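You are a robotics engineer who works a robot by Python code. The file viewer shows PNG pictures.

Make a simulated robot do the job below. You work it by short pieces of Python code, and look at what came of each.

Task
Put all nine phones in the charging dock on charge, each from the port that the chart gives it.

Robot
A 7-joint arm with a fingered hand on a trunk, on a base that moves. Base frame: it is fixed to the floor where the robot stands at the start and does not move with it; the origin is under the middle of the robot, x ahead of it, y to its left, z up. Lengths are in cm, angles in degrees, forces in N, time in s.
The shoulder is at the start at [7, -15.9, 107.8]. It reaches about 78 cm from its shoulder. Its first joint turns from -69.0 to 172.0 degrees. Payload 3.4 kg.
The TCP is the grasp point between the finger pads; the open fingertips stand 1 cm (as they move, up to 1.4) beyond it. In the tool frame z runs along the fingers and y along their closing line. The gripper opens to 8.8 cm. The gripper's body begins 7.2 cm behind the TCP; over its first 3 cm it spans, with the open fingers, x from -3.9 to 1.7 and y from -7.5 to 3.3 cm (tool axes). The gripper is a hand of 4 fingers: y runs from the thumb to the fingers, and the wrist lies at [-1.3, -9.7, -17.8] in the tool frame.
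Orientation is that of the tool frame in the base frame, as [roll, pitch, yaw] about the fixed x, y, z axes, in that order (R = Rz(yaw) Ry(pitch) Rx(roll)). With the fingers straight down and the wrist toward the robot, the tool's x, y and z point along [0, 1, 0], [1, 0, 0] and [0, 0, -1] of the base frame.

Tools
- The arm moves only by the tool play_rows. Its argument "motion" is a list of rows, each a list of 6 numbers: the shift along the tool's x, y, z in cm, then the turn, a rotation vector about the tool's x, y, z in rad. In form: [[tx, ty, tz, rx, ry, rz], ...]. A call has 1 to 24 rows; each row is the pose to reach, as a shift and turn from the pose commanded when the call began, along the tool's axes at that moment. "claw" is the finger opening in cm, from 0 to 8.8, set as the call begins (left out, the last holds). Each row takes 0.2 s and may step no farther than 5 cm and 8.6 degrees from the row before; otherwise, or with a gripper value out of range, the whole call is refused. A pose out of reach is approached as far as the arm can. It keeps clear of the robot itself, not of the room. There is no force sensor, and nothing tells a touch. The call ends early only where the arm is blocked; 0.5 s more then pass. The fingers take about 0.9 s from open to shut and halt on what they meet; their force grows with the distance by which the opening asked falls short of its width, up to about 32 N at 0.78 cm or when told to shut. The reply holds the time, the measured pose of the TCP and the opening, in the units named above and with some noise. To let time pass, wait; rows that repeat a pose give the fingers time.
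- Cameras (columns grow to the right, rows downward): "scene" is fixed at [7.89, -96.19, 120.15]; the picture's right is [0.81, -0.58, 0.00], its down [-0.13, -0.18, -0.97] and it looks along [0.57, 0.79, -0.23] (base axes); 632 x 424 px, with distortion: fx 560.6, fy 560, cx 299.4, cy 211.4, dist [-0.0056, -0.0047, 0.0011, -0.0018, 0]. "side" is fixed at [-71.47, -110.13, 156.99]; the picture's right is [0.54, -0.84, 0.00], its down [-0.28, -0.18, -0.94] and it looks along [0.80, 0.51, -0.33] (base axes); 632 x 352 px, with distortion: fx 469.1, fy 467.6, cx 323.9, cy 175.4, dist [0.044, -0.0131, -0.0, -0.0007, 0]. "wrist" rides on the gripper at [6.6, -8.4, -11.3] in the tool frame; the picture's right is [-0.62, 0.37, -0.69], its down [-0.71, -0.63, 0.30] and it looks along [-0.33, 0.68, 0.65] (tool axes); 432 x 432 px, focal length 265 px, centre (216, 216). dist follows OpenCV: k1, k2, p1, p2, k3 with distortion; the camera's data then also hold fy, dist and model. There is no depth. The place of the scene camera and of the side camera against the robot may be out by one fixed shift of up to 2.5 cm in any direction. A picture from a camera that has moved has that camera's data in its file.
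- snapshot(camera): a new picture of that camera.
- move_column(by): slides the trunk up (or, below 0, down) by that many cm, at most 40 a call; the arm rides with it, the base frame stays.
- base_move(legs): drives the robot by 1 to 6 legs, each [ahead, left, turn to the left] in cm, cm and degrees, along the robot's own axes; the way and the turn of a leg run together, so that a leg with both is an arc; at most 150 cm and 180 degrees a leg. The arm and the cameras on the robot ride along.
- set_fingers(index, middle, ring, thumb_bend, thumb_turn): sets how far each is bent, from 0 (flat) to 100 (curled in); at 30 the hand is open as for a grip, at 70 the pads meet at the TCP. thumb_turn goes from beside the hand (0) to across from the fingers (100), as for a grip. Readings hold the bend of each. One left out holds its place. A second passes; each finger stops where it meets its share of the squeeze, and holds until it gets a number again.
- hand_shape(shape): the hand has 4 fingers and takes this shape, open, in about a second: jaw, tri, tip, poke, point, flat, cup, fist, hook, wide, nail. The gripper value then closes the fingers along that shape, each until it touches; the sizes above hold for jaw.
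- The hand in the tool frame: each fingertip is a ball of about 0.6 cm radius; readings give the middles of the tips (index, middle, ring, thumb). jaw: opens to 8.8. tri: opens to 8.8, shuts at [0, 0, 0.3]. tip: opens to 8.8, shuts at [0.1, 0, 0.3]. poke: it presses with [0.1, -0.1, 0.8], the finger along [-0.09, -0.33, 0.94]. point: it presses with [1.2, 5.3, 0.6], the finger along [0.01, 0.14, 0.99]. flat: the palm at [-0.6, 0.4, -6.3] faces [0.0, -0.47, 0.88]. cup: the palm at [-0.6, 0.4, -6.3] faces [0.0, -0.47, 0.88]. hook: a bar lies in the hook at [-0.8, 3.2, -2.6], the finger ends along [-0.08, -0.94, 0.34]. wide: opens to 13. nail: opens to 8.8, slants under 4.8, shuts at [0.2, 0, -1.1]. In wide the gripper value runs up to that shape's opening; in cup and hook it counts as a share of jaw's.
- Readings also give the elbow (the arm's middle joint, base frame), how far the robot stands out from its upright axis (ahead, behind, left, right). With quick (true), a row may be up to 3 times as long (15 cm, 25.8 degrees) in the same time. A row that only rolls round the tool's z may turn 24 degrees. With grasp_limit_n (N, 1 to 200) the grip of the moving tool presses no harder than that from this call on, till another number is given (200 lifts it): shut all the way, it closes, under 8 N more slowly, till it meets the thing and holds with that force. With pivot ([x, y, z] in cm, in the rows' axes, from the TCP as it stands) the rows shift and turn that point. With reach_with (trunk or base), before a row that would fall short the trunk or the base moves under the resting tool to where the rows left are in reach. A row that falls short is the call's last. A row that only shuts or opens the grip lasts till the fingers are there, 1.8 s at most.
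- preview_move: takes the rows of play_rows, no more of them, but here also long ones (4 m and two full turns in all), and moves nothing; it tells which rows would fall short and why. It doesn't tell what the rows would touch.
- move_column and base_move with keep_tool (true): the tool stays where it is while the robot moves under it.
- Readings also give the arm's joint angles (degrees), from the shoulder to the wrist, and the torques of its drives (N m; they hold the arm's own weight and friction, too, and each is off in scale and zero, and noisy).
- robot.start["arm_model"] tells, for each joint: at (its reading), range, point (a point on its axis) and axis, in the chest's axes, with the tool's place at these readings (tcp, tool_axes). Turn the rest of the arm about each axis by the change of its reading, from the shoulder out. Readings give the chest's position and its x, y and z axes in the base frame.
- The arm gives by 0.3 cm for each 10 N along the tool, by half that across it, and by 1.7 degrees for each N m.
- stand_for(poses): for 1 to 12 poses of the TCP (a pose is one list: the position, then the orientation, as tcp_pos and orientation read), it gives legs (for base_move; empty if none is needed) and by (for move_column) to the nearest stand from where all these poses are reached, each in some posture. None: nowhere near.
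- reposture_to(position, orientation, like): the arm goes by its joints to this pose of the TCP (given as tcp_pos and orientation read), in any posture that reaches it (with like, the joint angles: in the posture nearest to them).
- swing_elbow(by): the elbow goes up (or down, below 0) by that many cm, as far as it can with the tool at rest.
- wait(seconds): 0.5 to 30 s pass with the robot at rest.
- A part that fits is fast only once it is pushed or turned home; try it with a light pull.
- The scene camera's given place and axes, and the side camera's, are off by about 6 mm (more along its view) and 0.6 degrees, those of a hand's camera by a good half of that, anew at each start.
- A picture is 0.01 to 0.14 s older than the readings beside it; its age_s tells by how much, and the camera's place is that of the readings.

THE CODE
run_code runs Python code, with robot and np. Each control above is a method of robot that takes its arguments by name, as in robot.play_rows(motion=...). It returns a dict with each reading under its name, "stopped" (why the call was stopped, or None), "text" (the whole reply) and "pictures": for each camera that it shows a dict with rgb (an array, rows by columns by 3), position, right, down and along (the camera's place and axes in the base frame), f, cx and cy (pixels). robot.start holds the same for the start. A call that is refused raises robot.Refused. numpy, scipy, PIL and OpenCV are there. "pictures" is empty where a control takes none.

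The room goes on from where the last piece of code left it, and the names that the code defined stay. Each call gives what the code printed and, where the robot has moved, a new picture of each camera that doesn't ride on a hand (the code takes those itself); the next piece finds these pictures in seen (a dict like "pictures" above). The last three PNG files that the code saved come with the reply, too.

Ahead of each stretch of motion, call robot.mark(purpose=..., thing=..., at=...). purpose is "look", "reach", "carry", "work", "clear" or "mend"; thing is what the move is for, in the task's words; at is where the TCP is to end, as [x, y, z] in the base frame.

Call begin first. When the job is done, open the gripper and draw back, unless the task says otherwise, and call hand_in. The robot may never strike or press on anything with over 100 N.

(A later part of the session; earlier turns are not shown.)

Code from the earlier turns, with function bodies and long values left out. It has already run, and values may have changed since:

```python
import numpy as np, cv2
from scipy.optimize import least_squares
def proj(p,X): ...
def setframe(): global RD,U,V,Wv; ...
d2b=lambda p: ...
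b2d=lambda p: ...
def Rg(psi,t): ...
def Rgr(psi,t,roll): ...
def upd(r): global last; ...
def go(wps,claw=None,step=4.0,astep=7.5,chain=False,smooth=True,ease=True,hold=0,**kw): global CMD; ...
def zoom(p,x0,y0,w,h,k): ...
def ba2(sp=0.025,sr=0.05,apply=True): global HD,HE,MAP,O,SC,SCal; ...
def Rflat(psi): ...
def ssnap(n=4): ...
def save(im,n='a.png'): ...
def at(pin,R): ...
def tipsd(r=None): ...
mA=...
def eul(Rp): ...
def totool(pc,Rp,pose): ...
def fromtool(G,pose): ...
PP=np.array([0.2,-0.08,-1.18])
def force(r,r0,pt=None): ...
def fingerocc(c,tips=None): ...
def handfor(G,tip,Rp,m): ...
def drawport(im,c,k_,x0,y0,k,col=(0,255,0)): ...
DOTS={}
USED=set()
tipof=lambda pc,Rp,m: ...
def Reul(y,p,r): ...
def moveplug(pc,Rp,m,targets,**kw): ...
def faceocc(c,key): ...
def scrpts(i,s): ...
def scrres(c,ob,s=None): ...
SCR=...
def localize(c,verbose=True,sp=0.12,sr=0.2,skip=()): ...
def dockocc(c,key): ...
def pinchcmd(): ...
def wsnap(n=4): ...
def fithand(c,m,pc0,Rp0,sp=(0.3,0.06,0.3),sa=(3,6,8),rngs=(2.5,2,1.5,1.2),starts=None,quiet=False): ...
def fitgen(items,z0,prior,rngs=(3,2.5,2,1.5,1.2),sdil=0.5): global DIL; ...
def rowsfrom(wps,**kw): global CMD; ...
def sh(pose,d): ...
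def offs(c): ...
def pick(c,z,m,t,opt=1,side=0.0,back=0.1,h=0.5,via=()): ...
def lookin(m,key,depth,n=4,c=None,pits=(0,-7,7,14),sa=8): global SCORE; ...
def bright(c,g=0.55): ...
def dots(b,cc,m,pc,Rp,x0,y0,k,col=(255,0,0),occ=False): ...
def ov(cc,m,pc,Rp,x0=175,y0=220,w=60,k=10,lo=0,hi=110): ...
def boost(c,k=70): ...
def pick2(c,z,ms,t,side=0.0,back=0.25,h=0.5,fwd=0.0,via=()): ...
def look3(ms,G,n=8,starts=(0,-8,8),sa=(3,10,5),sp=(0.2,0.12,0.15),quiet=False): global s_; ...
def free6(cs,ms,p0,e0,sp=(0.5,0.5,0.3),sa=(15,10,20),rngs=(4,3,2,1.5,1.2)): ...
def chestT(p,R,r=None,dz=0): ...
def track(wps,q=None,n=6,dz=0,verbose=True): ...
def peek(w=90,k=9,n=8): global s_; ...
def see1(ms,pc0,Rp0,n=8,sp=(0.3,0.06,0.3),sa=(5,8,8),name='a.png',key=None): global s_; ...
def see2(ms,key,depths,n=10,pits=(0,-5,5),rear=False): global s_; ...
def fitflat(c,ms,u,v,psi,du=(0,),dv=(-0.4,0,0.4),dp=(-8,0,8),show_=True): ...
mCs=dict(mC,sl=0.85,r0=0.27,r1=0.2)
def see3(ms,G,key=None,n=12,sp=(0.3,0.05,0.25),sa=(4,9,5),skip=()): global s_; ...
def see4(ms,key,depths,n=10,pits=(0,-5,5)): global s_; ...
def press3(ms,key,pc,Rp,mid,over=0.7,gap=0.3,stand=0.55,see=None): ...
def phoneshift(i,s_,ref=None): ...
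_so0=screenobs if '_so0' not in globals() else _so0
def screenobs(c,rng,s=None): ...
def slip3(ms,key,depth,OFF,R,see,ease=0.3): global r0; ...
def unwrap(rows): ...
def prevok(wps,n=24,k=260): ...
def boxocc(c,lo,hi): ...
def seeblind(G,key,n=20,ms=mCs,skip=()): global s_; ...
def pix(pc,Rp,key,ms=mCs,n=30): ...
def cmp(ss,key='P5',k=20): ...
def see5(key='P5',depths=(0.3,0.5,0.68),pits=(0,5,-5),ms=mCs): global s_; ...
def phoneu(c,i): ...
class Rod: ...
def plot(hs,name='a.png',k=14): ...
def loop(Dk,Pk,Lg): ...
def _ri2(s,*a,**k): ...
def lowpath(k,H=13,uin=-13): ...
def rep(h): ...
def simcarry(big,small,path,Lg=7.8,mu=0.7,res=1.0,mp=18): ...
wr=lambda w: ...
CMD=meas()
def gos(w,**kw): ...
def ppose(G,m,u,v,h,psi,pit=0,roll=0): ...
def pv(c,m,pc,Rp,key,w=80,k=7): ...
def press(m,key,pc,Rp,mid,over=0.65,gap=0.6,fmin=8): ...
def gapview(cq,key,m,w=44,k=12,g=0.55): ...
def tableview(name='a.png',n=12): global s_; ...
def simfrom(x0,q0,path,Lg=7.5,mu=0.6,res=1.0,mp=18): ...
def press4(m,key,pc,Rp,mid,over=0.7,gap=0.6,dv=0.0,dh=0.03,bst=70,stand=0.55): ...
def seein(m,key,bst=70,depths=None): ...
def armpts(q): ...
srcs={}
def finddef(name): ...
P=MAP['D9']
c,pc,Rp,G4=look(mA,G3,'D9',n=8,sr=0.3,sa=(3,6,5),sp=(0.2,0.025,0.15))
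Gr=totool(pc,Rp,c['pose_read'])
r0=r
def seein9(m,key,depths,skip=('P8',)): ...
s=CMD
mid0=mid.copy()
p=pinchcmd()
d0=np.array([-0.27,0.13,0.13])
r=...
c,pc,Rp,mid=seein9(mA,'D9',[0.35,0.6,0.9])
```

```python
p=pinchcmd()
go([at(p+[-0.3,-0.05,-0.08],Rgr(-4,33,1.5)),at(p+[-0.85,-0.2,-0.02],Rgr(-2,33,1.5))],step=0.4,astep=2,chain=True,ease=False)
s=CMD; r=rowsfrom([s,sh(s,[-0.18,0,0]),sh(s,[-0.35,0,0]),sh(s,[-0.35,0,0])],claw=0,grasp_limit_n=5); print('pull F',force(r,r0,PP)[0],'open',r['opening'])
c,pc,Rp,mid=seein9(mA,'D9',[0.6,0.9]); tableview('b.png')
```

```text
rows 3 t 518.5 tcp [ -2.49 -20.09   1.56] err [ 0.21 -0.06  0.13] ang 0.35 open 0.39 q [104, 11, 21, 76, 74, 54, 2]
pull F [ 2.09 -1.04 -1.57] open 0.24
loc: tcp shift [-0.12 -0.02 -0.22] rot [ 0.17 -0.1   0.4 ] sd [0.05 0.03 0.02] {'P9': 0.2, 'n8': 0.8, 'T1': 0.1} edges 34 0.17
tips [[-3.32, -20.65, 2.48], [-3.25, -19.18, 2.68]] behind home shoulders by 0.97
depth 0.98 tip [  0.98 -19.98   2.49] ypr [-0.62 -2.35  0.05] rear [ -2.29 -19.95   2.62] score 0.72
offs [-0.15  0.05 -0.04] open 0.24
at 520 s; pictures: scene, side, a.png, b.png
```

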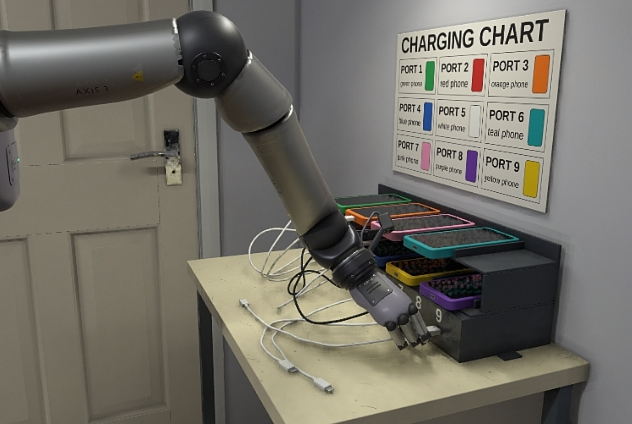

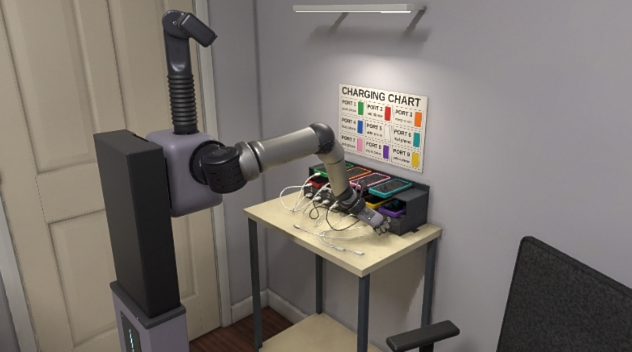

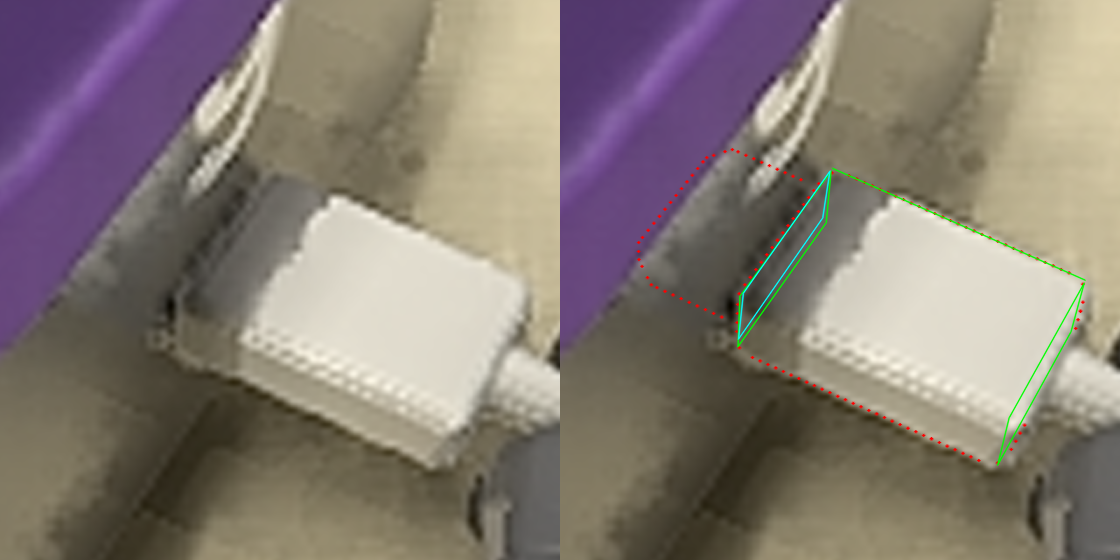

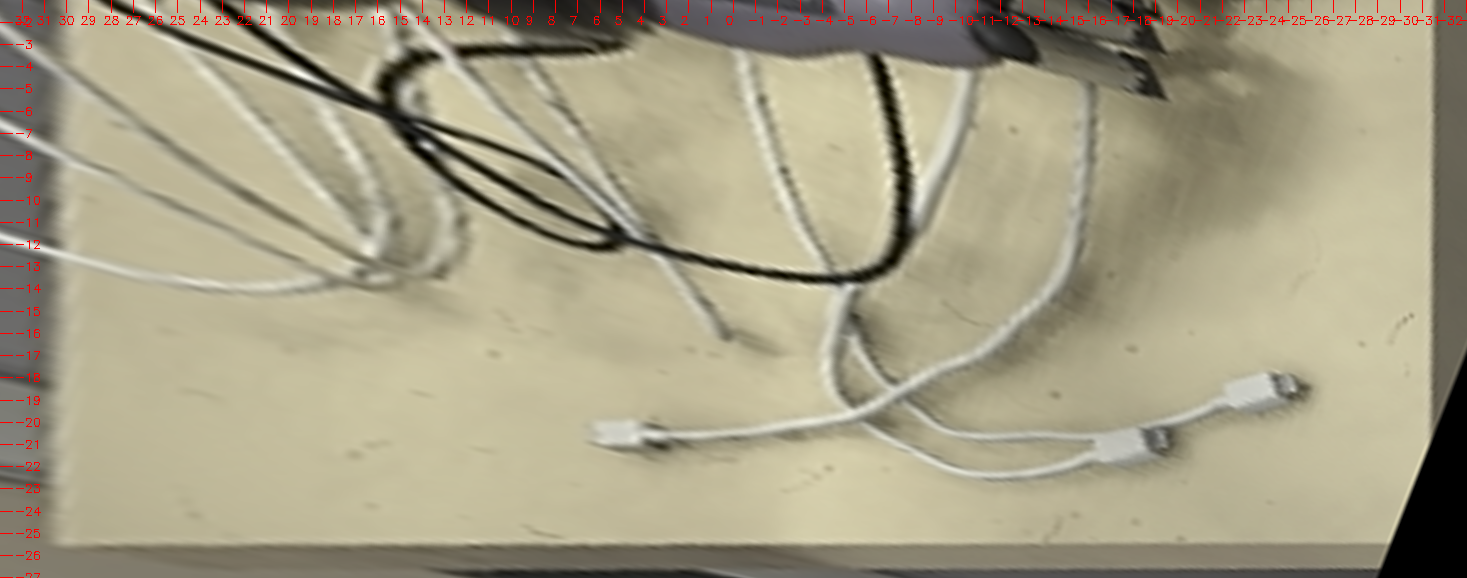

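```python
USED.add('D9')
ids=[i for i,s__ in srcs.items() if "'P5'" in s__]; print(ids)
for i in [j for j in range(min(k for k in ids if k>150)-3,max(ids)+1) if j in srcs and j<=185][:18]:
    print('#####',i); print(srcs[i][:1300])
```

```text
[14, 187, 189, 190, 192, 193, 194, 196, 197, 198, 199, 200, 201, 202, 206, 207, 208, 211, 212, 225, 230, 231]
##### 184
c=fingerocc(localize(wsnap(10),sr=0.3)); boost(c,80)
zC2=fitflat(c,mCs,-18.7,-22.8,-90,du=(-0.3,0,0.3),show_=False)
z=fitflat(c,mCs,-16.12,-23.8,-92,du=(-0.3,0,0.3))
x,R=c['pose']; print(b2d(x+c['tips']@R.T),offs(c),zH,fitflat(s_,mCs,-16.2,-24,-88,du=(-0.3,0,0.3),show_=False))
print(inspect.getsource(gripped),inspect.getsource(grip))
##### 185
R=Rg(-90,7)
r=go([at([-15.67,-23.45,1.9],R),at([-15.67,-23.45,1.3],R),at([-15.0,-23.45,1.03],R),at([-13.6,-23.45,0.9],R),at([-13.95,-23.45,0.88],R)],chain=True,step=0.6); print(tipsd(),force(r,r0,PP))
c=fingerocc(localize(wsnap(10),sr=0.3)); boost(c,80)
z=fitflat(c,mCs,-14.4,-23.8,-92,du=(-0.3,0,0.3),dp=(-15,0,15)); s_=ssnap(8); save(zoom(bright(s_,0.8),300,330,90,70,10),'b.png')
at 520 s; pictures: none, as the robot has not moved
```

```python
zA=fitflat(ssnap(12),mCs,-20.7,4.0,88,du=(-0.3,0,0.3),show_=False)
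p=pinchcmd(); robot.mark(purpose='clear',thing='big plug in port 9',at=d2b(p+[-0.6,0,2.2]).round(1).tolist())
s=CMD; r=rowsfrom([s,sh(s,[-0.1,0,0.8]),sh(s,[-0.6,-0.1,2.2])],claw=2.05)
w0=[at(p+[-3,-0.3,5],Rgr(3,29,1)),at([-16,-13,11.5],Rg(35,20)),at([-20.7,0,8],Rg(76,10)),at([zA[0],zA[1]-0.1,2.4],Rg(88,7))]
q=track(w0)
robot.mark(purpose='reach',thing='small plug of the cable from port 9',at=d2b([zA[0],zA[1],0.5]).round(1).tolist())
r=gos(w0,step=3.5,astep=7); r0=r
c=fingerocc(localize(wsnap(10),sr=0.3)); boost(c,80); print(offs(c))
z=fitflat(c,mCs,zA[0],zA[1],88,du=(-0.3,0,0.3),dv=(-0.5,0,0.5),dp=(-5,5))
```

```text
on table [-20.63   4.5   76.02] score 0.34
[ -6.1 -20.3   6.4] [113  24  29  93  66  62  -5] err 0.00 worst 0.00 margin 47
[-15.8 -12.9  10.3] [126  36  32 124  52  65 -21] err 0.00 worst 0.00 margin 20
[-20.6  -0.    6.8] [114  26  43 127  43  60 -44] err 0.00 worst 0.00 margin 17
[-20.6   4.3   1.2] [101  20  46 117  35  58 -52] err 0.00 worst 0.00 margin 27
rows 14 t 525.4 tcp [-20.38   4.42   1.22] err [0.18 0.07 0.02] ang 0.11 open 2.08 q [120, -5, 26, 117, 35, 41, -21]
loc: tcp shift [0. 0. 0.] rot [0. 0. 0.] sd [0.12 0.12 0.12]  edges 0 
[-0.18 -0.08 -0.02]
on table [-20.7    4.04  89.89] score 0.57
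at 525 s; pictures: scene, side, a.png
```

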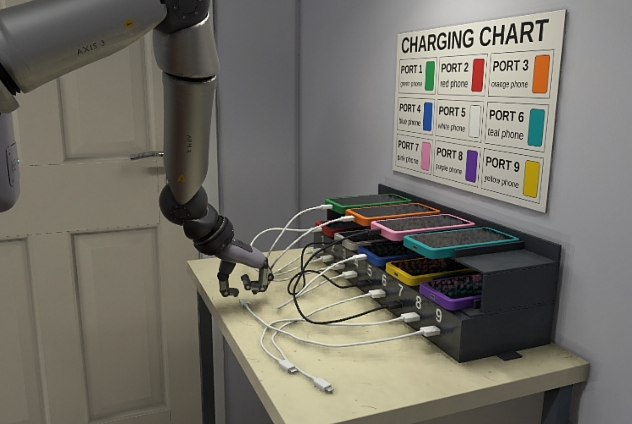

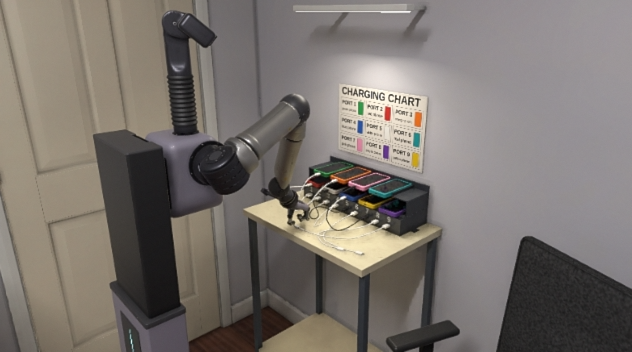

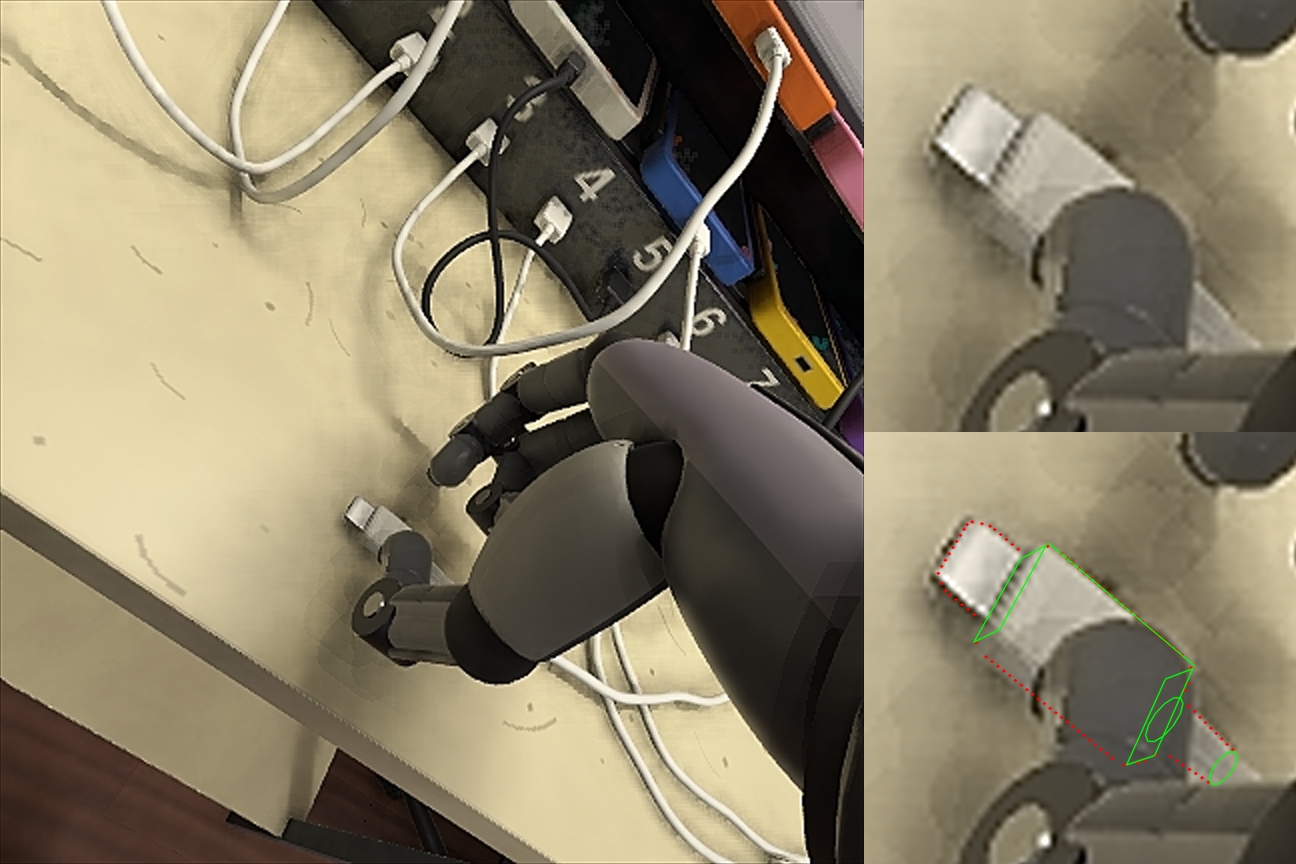

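```python
z[2]=89.5
c,pc,Rp,G=pick(c,z,mCs,7,back=0.2,h=0.5)
c=fingerocc(localize(wsnap(20),sr=0.3)); boost(c,80); x,R=c['pose']; tm=c['tips'][[0,3]].mean(0); mid=x+R@tm
p0=b2d(pc); p0[2]=0.33
pc,Rp=fithand(c,mCs,d2b(p0),Rflat(89.5),sp=(0.3,0.15,0.05),sa=(3,2,5)); G=totool(pc,Rp,c['pose']); print('plug',b2d(pc),eul(Rp),'inhand',G[0],'tips',tm,'hand',eul(R@np.diag([1,-1,-1])))
uw=proj(c,pc)[0]; save(ov(c,mCs,pc,Rp,x0=int(uw[0]-32),y0=int(uw[1]-32),w=64,k=9,hi=255))
```

```text
rows 3 t 526.3 tcp [-20.72   3.73  -0.37] err [0.07 0.02 0.34] ang 0.41 open 2.1 q [116, -4, 25, 116, 30, 42, -20]
down [[-19.15, 3.72, 0.73], [-22.41, 3.85, 0.81]] [ 0.27 -0.85  3.22]
grip t 527.5 None open 1.04 tips [0.29, 0.9, -1.14] [0.29, -1.29, -1.3] dock [[-19.68, 3.86, 0.61], [-21.87, 3.87, 0.76]]
[ 1.3  -1.44  3.12]
loc: tcp shift [0. 0. 0.] rot [0. 0. 0.] sd [0.12 0.12 0.12]  edges 0 
fit d [ 0.12 -0.03 -0.    0.65 -1.04  3.  ] sd [1.88 1.38 1.21] rms 0.18 score 0.59
plug [-20.74   3.99   0.34] [92.49  1.06  0.63] inhand [ 0.37 -0.16 -0.86] tips mid [-20.78   3.87   0.69]
loc: tcp shift [0. 0. 0.] rot [0. 0. 0.] sd [0.12 0.12 0.12]  edges 0 
fit d [-0.   -0.02 -0.    0.82 -0.49  2.4 ] sd [1.87 1.07 0.97] rms 0.24 score 0.58
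plug [-20.72   3.98   0.33] [91.89  0.51  0.8 ] inhand [ 0.36 -0.15 -0.85] tips [ 0.29 -0.2  -1.22] hand [89.14  7.   -0.2 ]
at 527 s; pictures: scene, side, a.png
```

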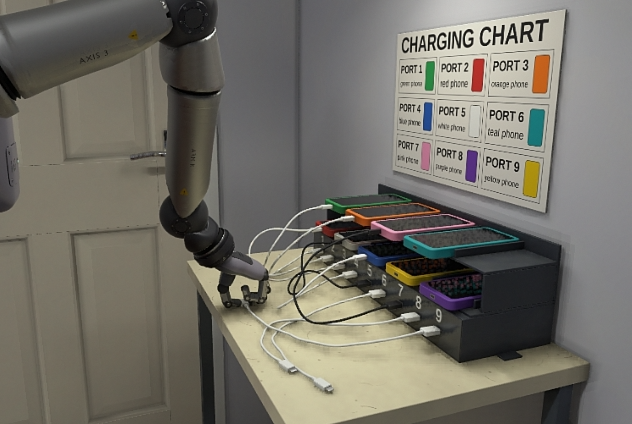

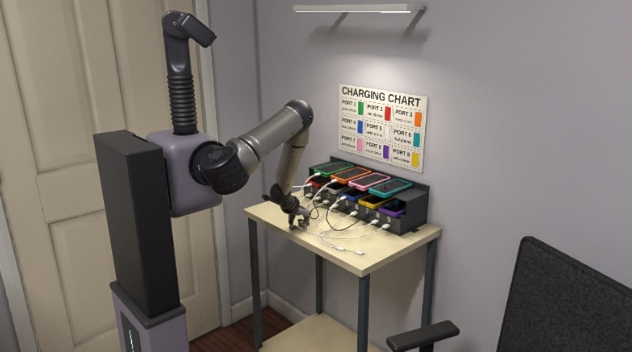

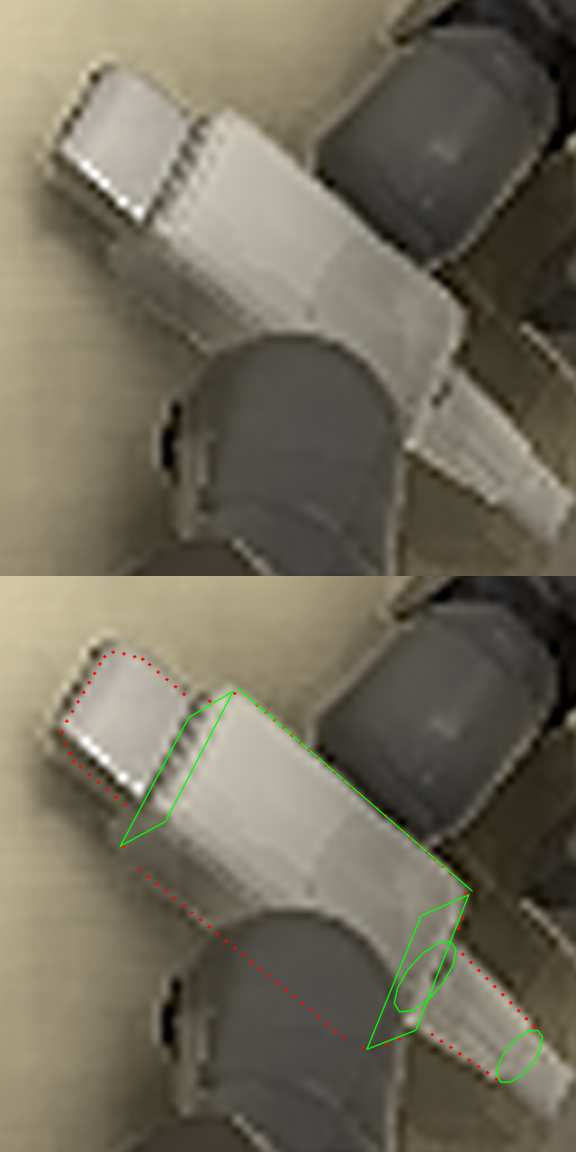

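```python
pc,Rp=fithand(c,mCs,pc,Reul(90,0,0),sp=(0.3,0.03,0.05),sa=(2,1.5,0.7)); G=totool(pc,Rp,c['pose']); print(b2d(pc),eul(Rp),G[0]); cT=c; GT=G
P=MAP['P7']; print(P)
robot.mark(purpose='carry',thing='small plug to the yellow phone',at=d2b(P+[-2,0,0]).round(1).tolist())
s=CMD; r=rowsfrom([sh(s,[0,0,0.8]),sh(s,[0,0,1.6]),sh(s,[0,-0.1,2.4])])
w=[ppose(G,mCs,*a) for a in((-20,2.5,6.5,82,2),(-18.5,-1.5,11,62,5),(-14.5,-8,13,28,5),(-9.8,-12,10,4,2),(-6.6,-12.0,7.4,0,0,1))]
track(w)
r=gos(w,step=2.8,astep=6,hold=1); r0=r
c=fingerocc(localize(wsnap(20),sr=0.3)); boost(c,80); pc,Rp=fithand(c,mCs,*fromtool(G,c['pose']),sp=(0.2,0.025,0.2),sa=(3,10,1.5)); G2=totool(pc,Rp,c['pose']); print('tip',tipof(pc,Rp,mCs),eul(Rp),G2[0],c['tips'][[0,3]].mean(0),last['opening'],offs(c))
uw=proj(c,pc)[0]; b=zoom(bright(c,0.8),0,0,432,432,2.667)[:1152]; drawport(b,c,'P7',0,0,2.667); save(np.hstack([b,ov(c,mCs,pc,Rp,x0=int(uw[0]-32),y0=int(uw[1]-32),w=64,k=9,hi=255)]))
```

```text
fit d [-0.   -0.    0.    0.47  0.95  0.43] sd [1.3  0.59 0.41] rms 0.27 score 0.53
[-20.72   3.98   0.33] [90.44 -0.95  0.47] [ 0.36 -0.14 -0.85]
[-0.62 -9.61  7.25]
[-19.9   2.3   5.6] [110  24  46 123  40  60 -48] err 0.00 worst 0.00 margin 21
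[-18.4  -1.7  10.1] [117  28  47 125  52  67 -39] err 0.00 worst 0.00 margin 19
[-14.6  -8.2  12.1] [123  22  42 113  75  73 -25] err 0.00 worst 0.00 margin 31
[-10.  -12.2   9.1] [115  14  38  88  91  77 -25] err 0.00 worst 0.00 margin 37
[ -6.8 -12.1   6.5] [105  11  41  72  93  79 -32] err 0.00 worst 0.00 margin 34
rows 18 t 533.5 tcp [ -6.58 -12.11   6.51] err [0.26 0.03 0.  ] ang 0.54 open 0.77 q [112, 1, 24, 71, 110, 68, -34]
loc: tcp shift [-0.07 -0.17 -0.09] rot [-0.17 -0.25  0.3 ] sd [0.05 0.04 0.02] {'T13': 0.1} edges 25 0.05
fit d [ 0.14  0.   -0.08  0.58 -6.95 -0.17] sd [1.83 0.94 0.78] rms 0.22 score 0.56
tip [ -4.53 -12.15   7.43] [-0.28  6.79  0.93] [ 0.48 -0.15 -0.75] [ 0.25 -0.17 -1.08] 0.77 [-0.19  0.13  0.09]
at 533 s; pictures: scene, side, a.png
```

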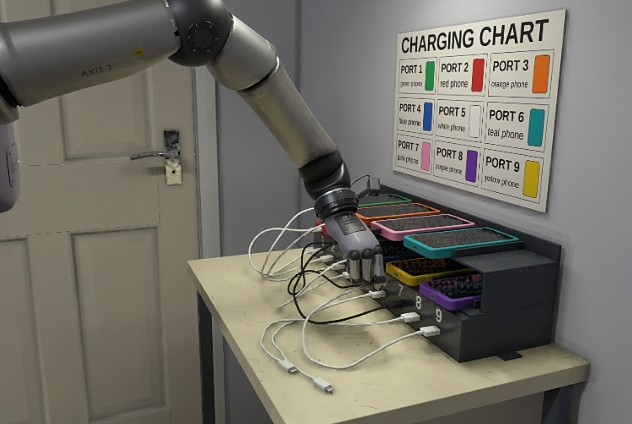

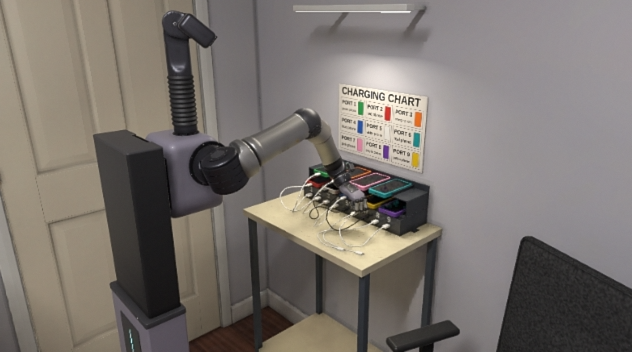

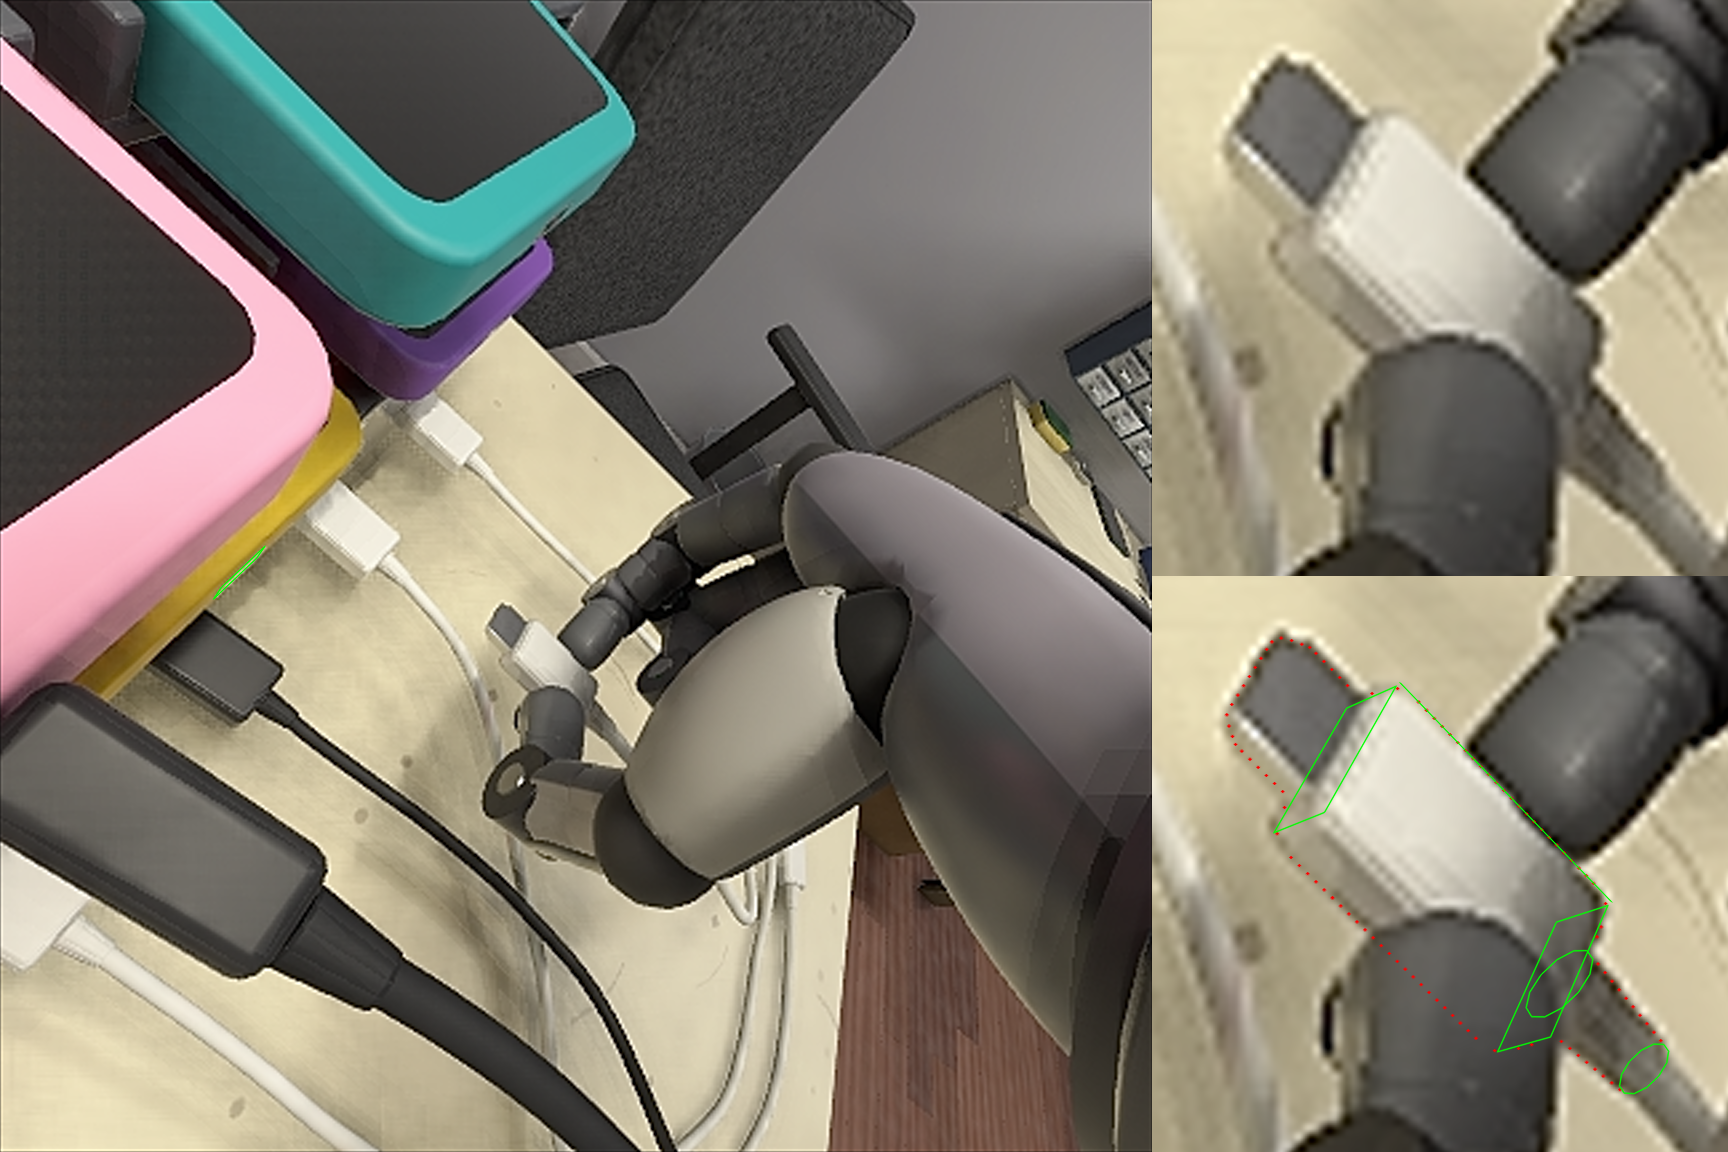

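```python
def pix2(pc,Rp,key,ms=mCs,n=40,at_=None,name='b.png',k=22):
    P=MAP[key]; s2=ssnap(n); up=proj(s2,d2b(P if at_ is None else at_))[0]; x0,y0=int(up[0]-20),int(up[1]-11); A=s2['f32'][y0:y0+24,x0:x0+34]
    im=cv2.resize(np.clip((A-15)*1.6,0,255).astype(np.uint8),None,fx=k,fy=k,interpolation=cv2.INTER_CUBIC); im2=im.copy()
    def px(X): return tuple(np.round((proj(s2,X)[0]-[x0,y0]+0.5)*k).astype(int).tolist())
    L=ms['L']/2
    for a,w_,t_,col in ((L,ms['w'],ms['t'],(255,0,0)),(L+ms['l'],ms['w'],ms['t'],(255,0,0)),(L,ms['W'],ms['T'],(255,255,0)),(-L,ms['W'],ms['T'],(255,255,0))):
        cv2.polylines(im2,[np.array([px(pc+Rp@[a,b*w_/2,h*t_/2]) for b,h in((-1,-1),(1,-1),(1,1),(-1,1))])],True,col,1)
    cv2.polylines(im2,[np.array([px(d2b(P+[0,b,h])) for b,h in((-.42,-.14),(.42,-.14),(.42,.14),(-.42,.14))])],True,(0,255,0),1)
    save(np.hstack([im,im2]),name); return s2
pix2(pc,Rp,'P7',at_=tipof(pc,Rp,mCs))
for y_,p_ in ((0,7),(-3,10),(3,4)):
    pc1,Rp1=fithand(c,mCs,pc,Reul(y_,p_,1),sp=(0.2,0.025,0.2),sa=(4,10,10)); print('tip',tipof(pc1,Rp1,mCs),'ypr',eul(Rp1),'dil %.2f'%DIL)
x,R=c['pose']; print('hand',eul(R@np.diag([1,-1,-1])),b2d(x+c['tips'][[0,3]]@R.T))
b=zoom(bright(c,0.7),0,40,260,330,3.5)
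for k_ in('D8','D9','D7'): dots(b,c,mA,d2b(MAP[k_]-[mA['L']/2+0.03,0,0]),RD,0,40,3.5)
for k_ in('P7','P8','P9'): drawport(b,c,k_,0,40,3.5)
for i_ in(8,9):
    for q_ in proj(c,d2b(scrpts(i_,SCR)[0])): cv2.circle(b,tuple(np.round(((q_-[0,40]+0.5)*3.5-0.5)*16).astype(int)),24,(255,255,0),-1,cv2.LINE_AA,4)
for k_ in DOTS:
    X=d2b(np.r_[DOTS[k_],0])
    if (X-c['position'])@c['along']>2: cv2.circle(b,tuple(np.round(((proj(c,X)[0]-[0,40]+0.5)*3.5-0.5)*16).astype(int)),140,(0,0,255),1,cv2.LINE_AA,4)
save(b)
```

```text
fit d [ 0.   -0.    0.    0.69  0.14 -0.28] sd [2.3  1.37 1.25] rms 0.23 score 0.56
tip [ -4.53 -12.15   7.43] ypr [-0.28  6.85  1.73] dil -0.18
fit d [ 0.01 -0.    0.04  5.17  5.42 -0.54] sd [2.02 1.41 1.34] rms 0.31 score 0.55
tip [ -4.51 -12.24   7.41] ypr [-3.2   4.56  6.2 ] dil 0.00
fit d [-0.   -0.    0.    0.56 -2.95 -3.17] sd [2.29 1.39 1.27] rms 0.22 score 0.57
tip [ -4.53 -12.15   7.43] ypr [-0.26  6.87  1.87] dil -0.21
hand [-1.32  7.8  -0.32] [[ -6.5  -13.13   7.45]
 [ -6.59 -11.08   7.6 ]]
at 533 s; pictures: b.png, a.png
```

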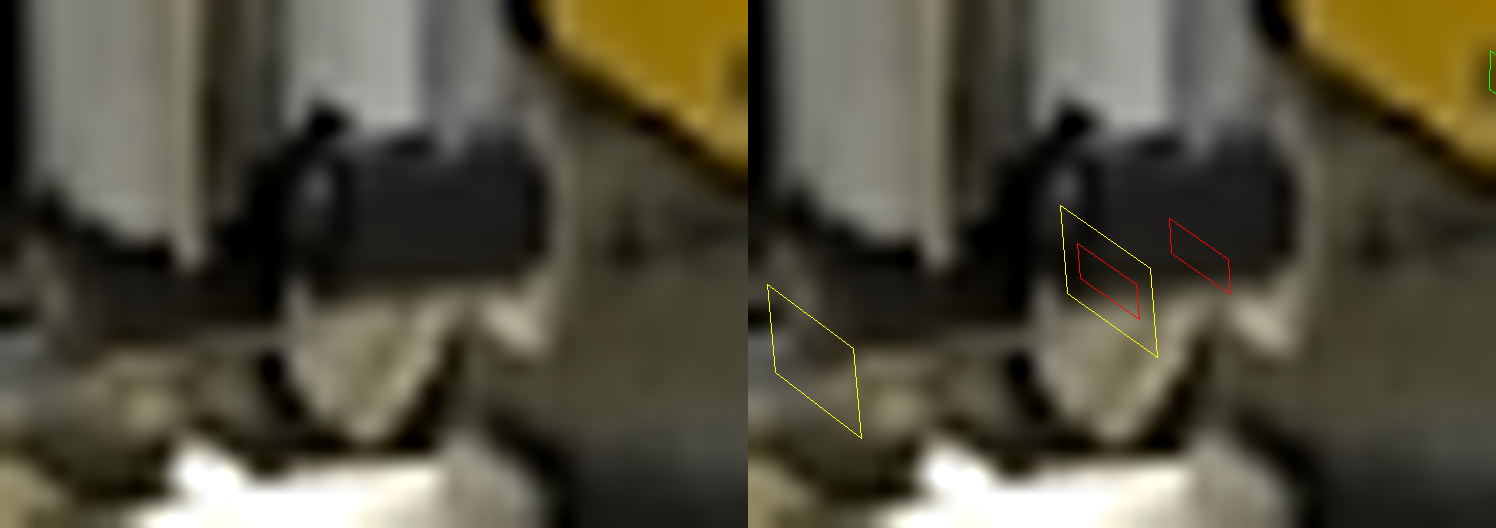

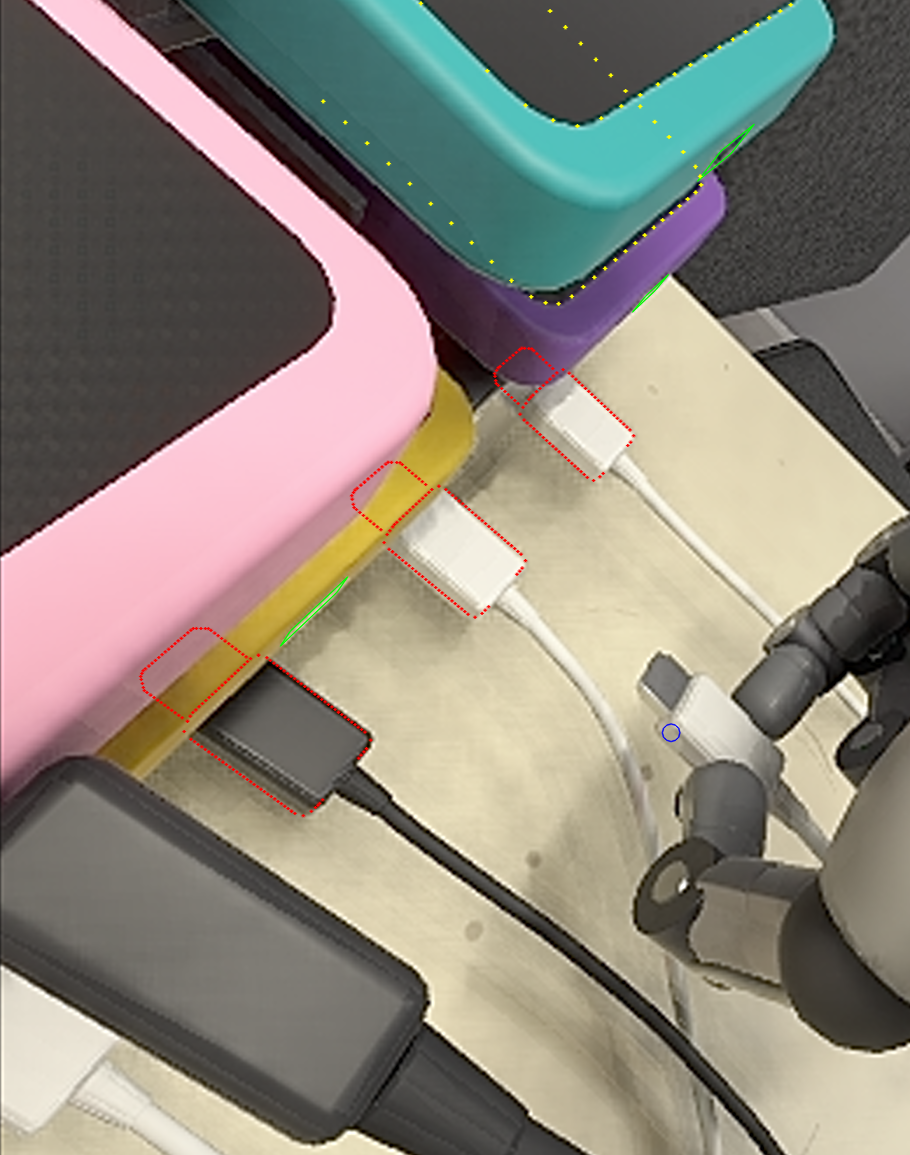

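```python
PH={}
_scr0=scrpts
def scrpts(i,s):
    P_,N_=_scr0(i,s)
    if i in PH:
        du,dv,ya=PH[i]; v0=-4.8*(i-5); P_=P_.copy(); a=np.radians(ya); uu,vv=P_[:,0].copy(),P_[:,1]-v0; P_[:,0]=uu+du-a*vv; P_[:,1]=vv+v0+dv+a*uu
    return P_,N_
def screenobs(c,rng,s=None): return [o for o in _so0(c,rng,s) if 'P%d'%o[0] not in USED or o[0] in PH]
def calphone(c,i,z0=(-0.15,0,0)):
    PH[i]=np.array(z0,float)
    for rng in (12,5,2):
        ob=[o for o in _so0(c,rng) if o[0]==i]
        def res(z): PH[i]=z; return np.r_[scrres(c,ob)/0.5,z[1]/0.2,z[2]/1.0]
        so=least_squares(res,PH[i],loss='soft_l1'); PH[i]=so.x
    print(i,PH[i].round(3),len(ob),np.median(np.abs(scrres(c,ob))).round(2))
calphone(c,6)
G=G2; Gr=totool(pc,Rp,c['pose_read']); cS=c
xh,Rh=handfor(G,P+[0.3,0,0],Reul(0,4.5,1.5),mCs); print('hand at catch',eul(Rh@np.diag([1,-1,-1])),b2d(xh+Rh@np.array([2.0,2,-7])))
robot.mark(purpose='work',thing='small plug into the yellow phone',at=xh.round(1).tolist())
r=moveplug(pc,Rp,mCs,[(P+[-2.6,-0.7,0.1],Reul(0,5,1.5)),(P+[-1.5,-0.05,0.03],Reul(0,4.5,1.5)),(P+[-0.6,0,0.03],Reul(0,4.5,1.5))],step=0.8,astep=3,hold=1); print(force(r,r0,PP)); r0=r
c=localize(wsnap(12),sr=0.3,skip=('P7','P8')); pc,Rp=fromtool(G,c['pose']); print('tip',tipof(pc,Rp,mCs),eul(Rp),'by readings',tipof(*fromtool(Gr,c['pose_read']),mCs),last['opening'],c['tips'][[0,3]].mean(0))
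pix2(pc,Rp,'P7'); b=zoom(bright(c,0.7),0,0,432,432,2.5)
for i_ in(6,8):
    for q_ in proj(c,d2b(scrpts(i_,SCR)[0])): cv2.circle(b,tuple(np.round(((q_+0.5)*2.5-0.5)*16).astype(int)),24,(255,255,0),-1,cv2.LINE_AA,4)
save(b)
```

```text
6 [-0.29 -0.06  0.33] 11 0.13
hand at catch [-1.04  5.5   0.21] [ -1.2  -11.79  13.48]
rows 7 t 535.2 tcp [-3.22 -9.61  6.43] err [ 0.35 -0.01 -0.02] ang 0.25 open 0.78 q [103, -3, 27, 51, 113, 75, -45]
(array([ 1.43, -0.93, -1.93]), np.float64(2.3785136621547736))
loc: tcp shift [-0.14 -0.18 -0.12] rot [-0.35 -0.17  0.05] sd [0.02 0.03 0.02]  edges 53 0.10
tip [-1.19 -9.66  7.25] [0.01 4.8  1.74] by readings [-1.12 -9.65  7.27] 0.78 [ 0.25 -0.17 -1.08]
at 535 s; pictures: scene, side, b.png, a.png
```

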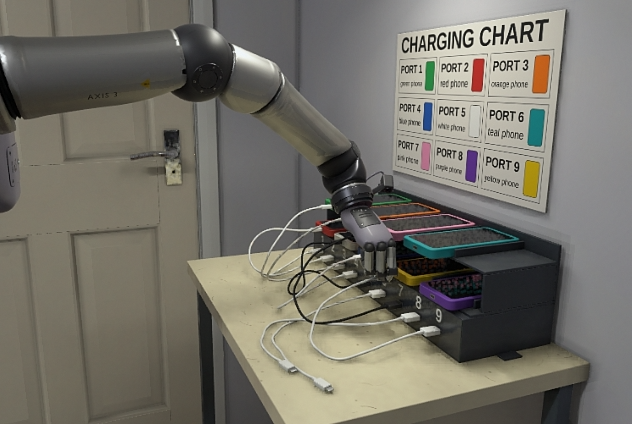

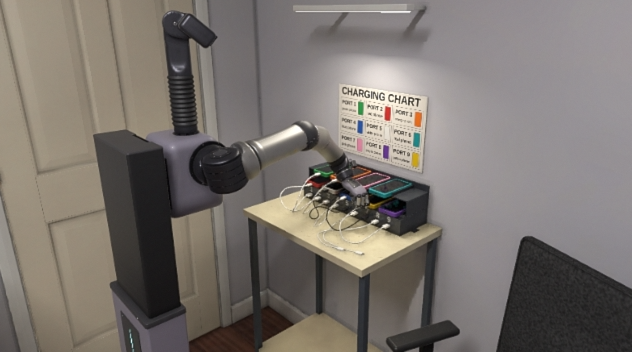

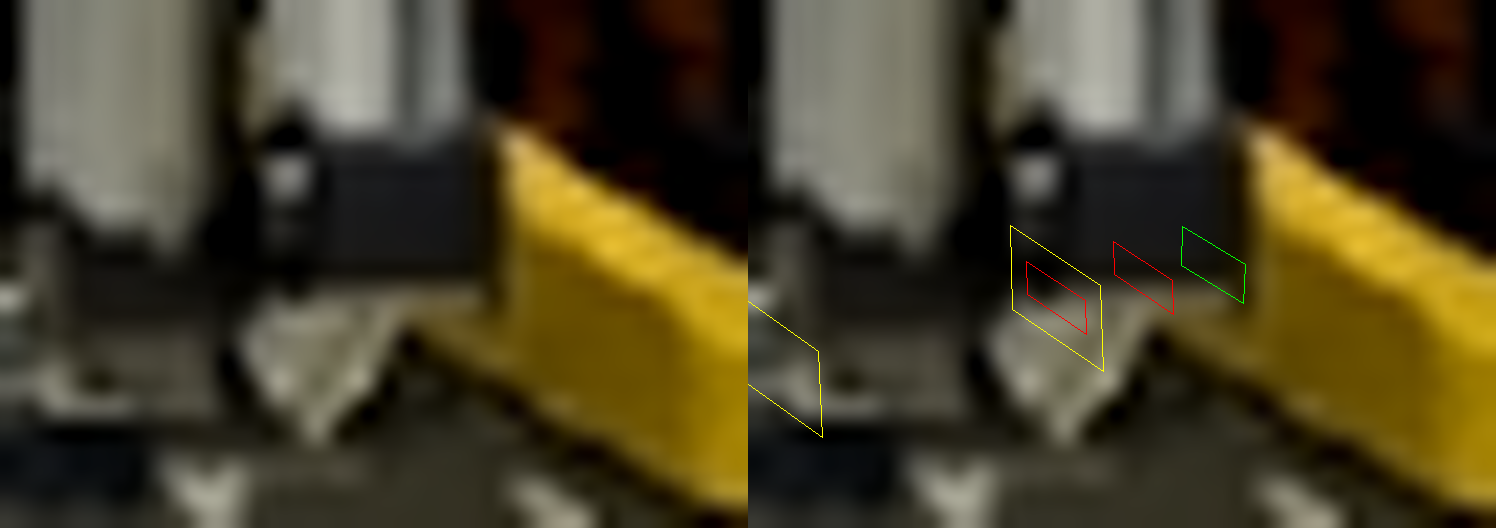

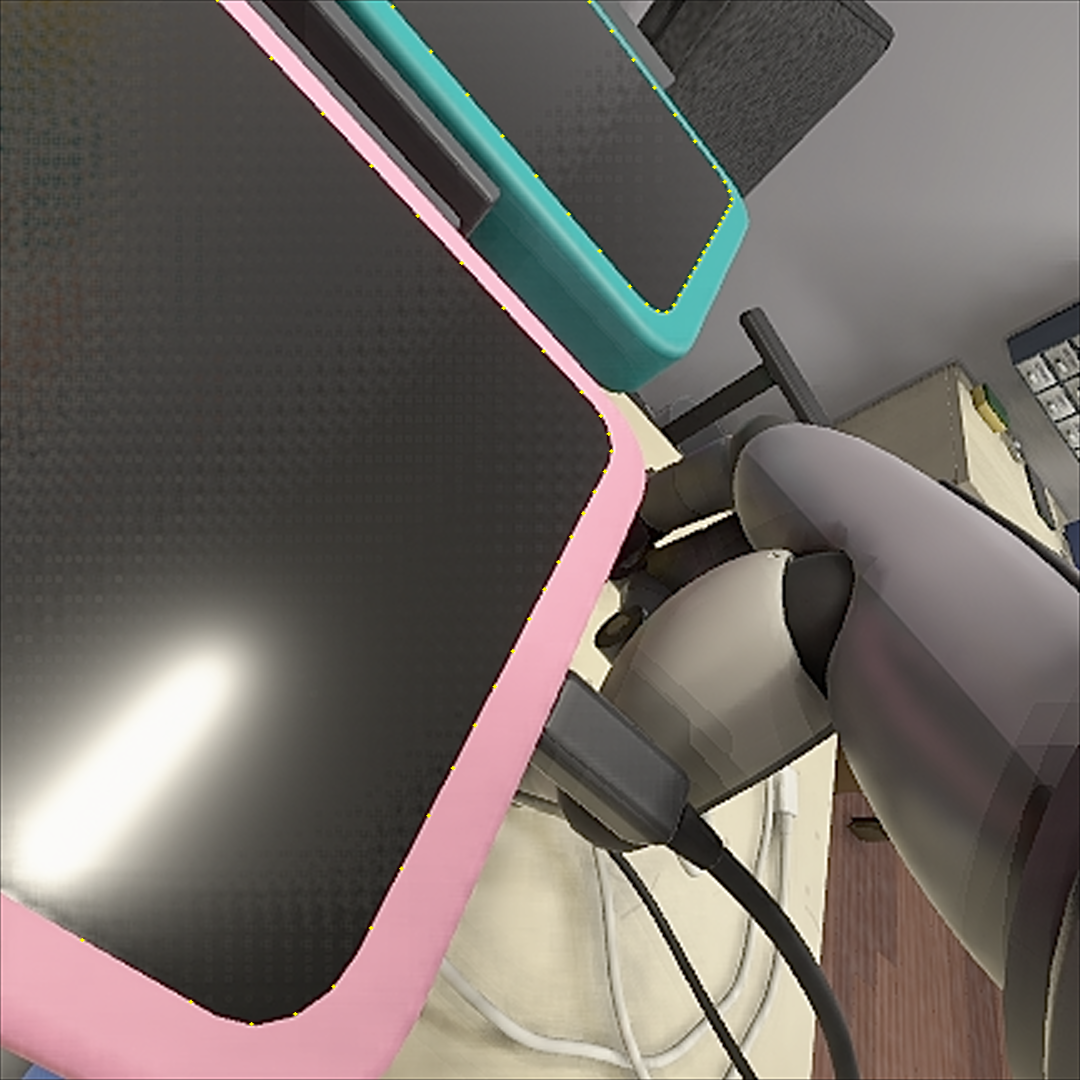

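```python
def blind(G,key,ms=mCs,skip=()):
    c=localize(wsnap(12),sr=0.3,skip=(key,)+tuple(skip)); pc,Rp=fromtool(G,c['pose']); x,R=c['pose']; print('tip',tipof(pc,Rp,ms),eul(Rp),'tips',b2d(x+c['tips'][[0,3]]@R.T).round(2).tolist(),'open',last['opening'],'offs',offs(c)); return c,pc,Rp
s=CMD; r=rowsfrom([sh(s,[0.25,0.04,-0.01]),sh(s,[0.5,0.05,-0.01]),sh(s,[0.68,0.05,-0.01]),sh(s,[0.82,0.05,-0.01]),sh(s,[0.82,0.05,-0.01])]); print(force(r,r0,PP))
c,pc,Rp=blind(G,'P7',skip=('P8',))
```

```text
(array([-2.81,  0.06, -0.04]), np.float64(0.8418175957228115))
loc: tcp shift [-0.04  0.01 -0.13] rot [-0.37 -0.18  0.03] sd [0.02 0.03 0.02]  edges 53 0.13
tip [-0.48 -9.58  7.28] [0.01 4.71 1.73] tips [[-2.44, -10.58, 7.36], [-2.54, -8.54, 7.53]] open 0.78 offs [-0.11  0.16  0.11]
at 536 s; pictures: scene, side
```

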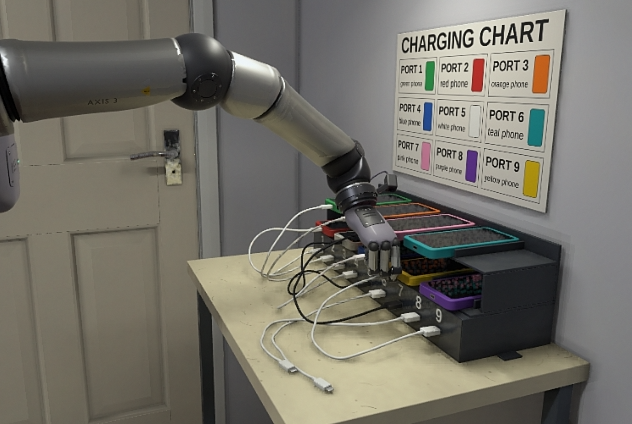

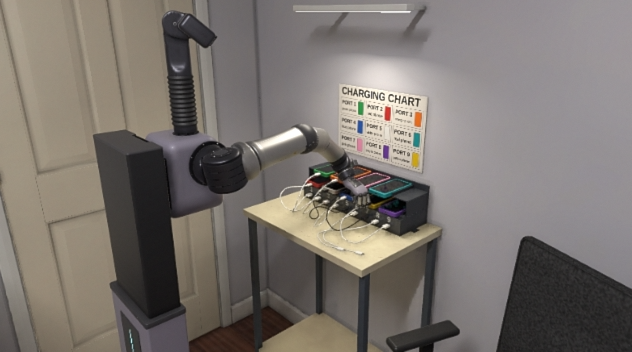

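```python
s=CMD; r=rowsfrom([sh(s,[0.0,-0.02,-0.07]),sh(s,[0.03,-0.02,-0.11]),sh(s,[0.06,-0.02,-0.11]),sh(s,[0.06,-0.02,-0.11])]); print(force(r,r0,PP))
c,pc,Rp=blind(G,'P7',skip=('P8',))
```

```text
(array([-3.66, -0.08,  0.19]), np.float64(1.6318367780332255))
loc: tcp shift [-0.03 -0.08 -0.26] rot [-0.36 -0.16  0.06] sd [0.02 0.03 0.02]  edges 51 0.10
tip [-0.41 -9.64  7.19] [0.03 4.8  1.74] tips [[-2.36, -10.55, 7.25], [-2.44, -8.58, 7.4]] open 0.62 offs [-0.11  0.19  0.09]
at 538 s; pictures: scene, side
```

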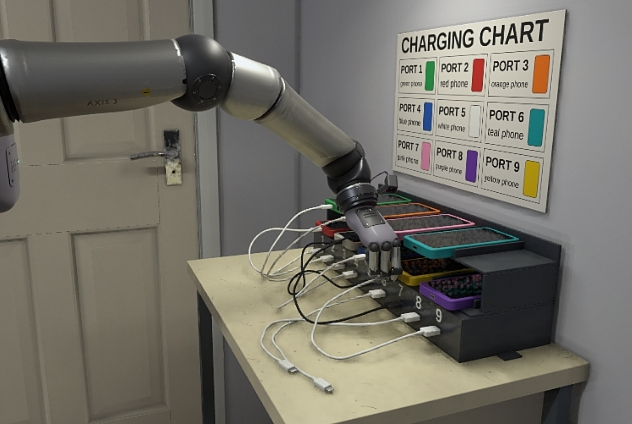

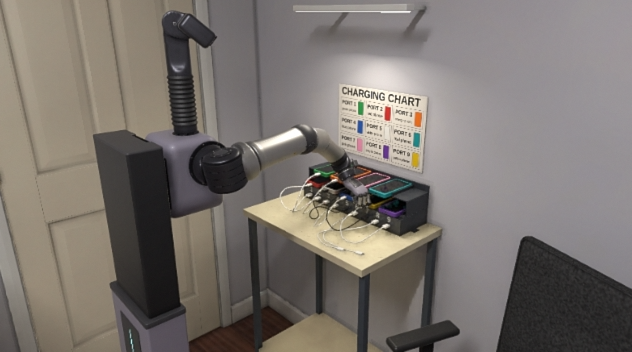

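```python
sB=pix2(pc,Rp,'P7',n=60)
save(zoom(bright(c,0.6),170,200,130,150,7),'a.png')
cmp([sB],'P7',k=30)
```

```text
at 538 s; pictures: b.png, a.png, c.png
```

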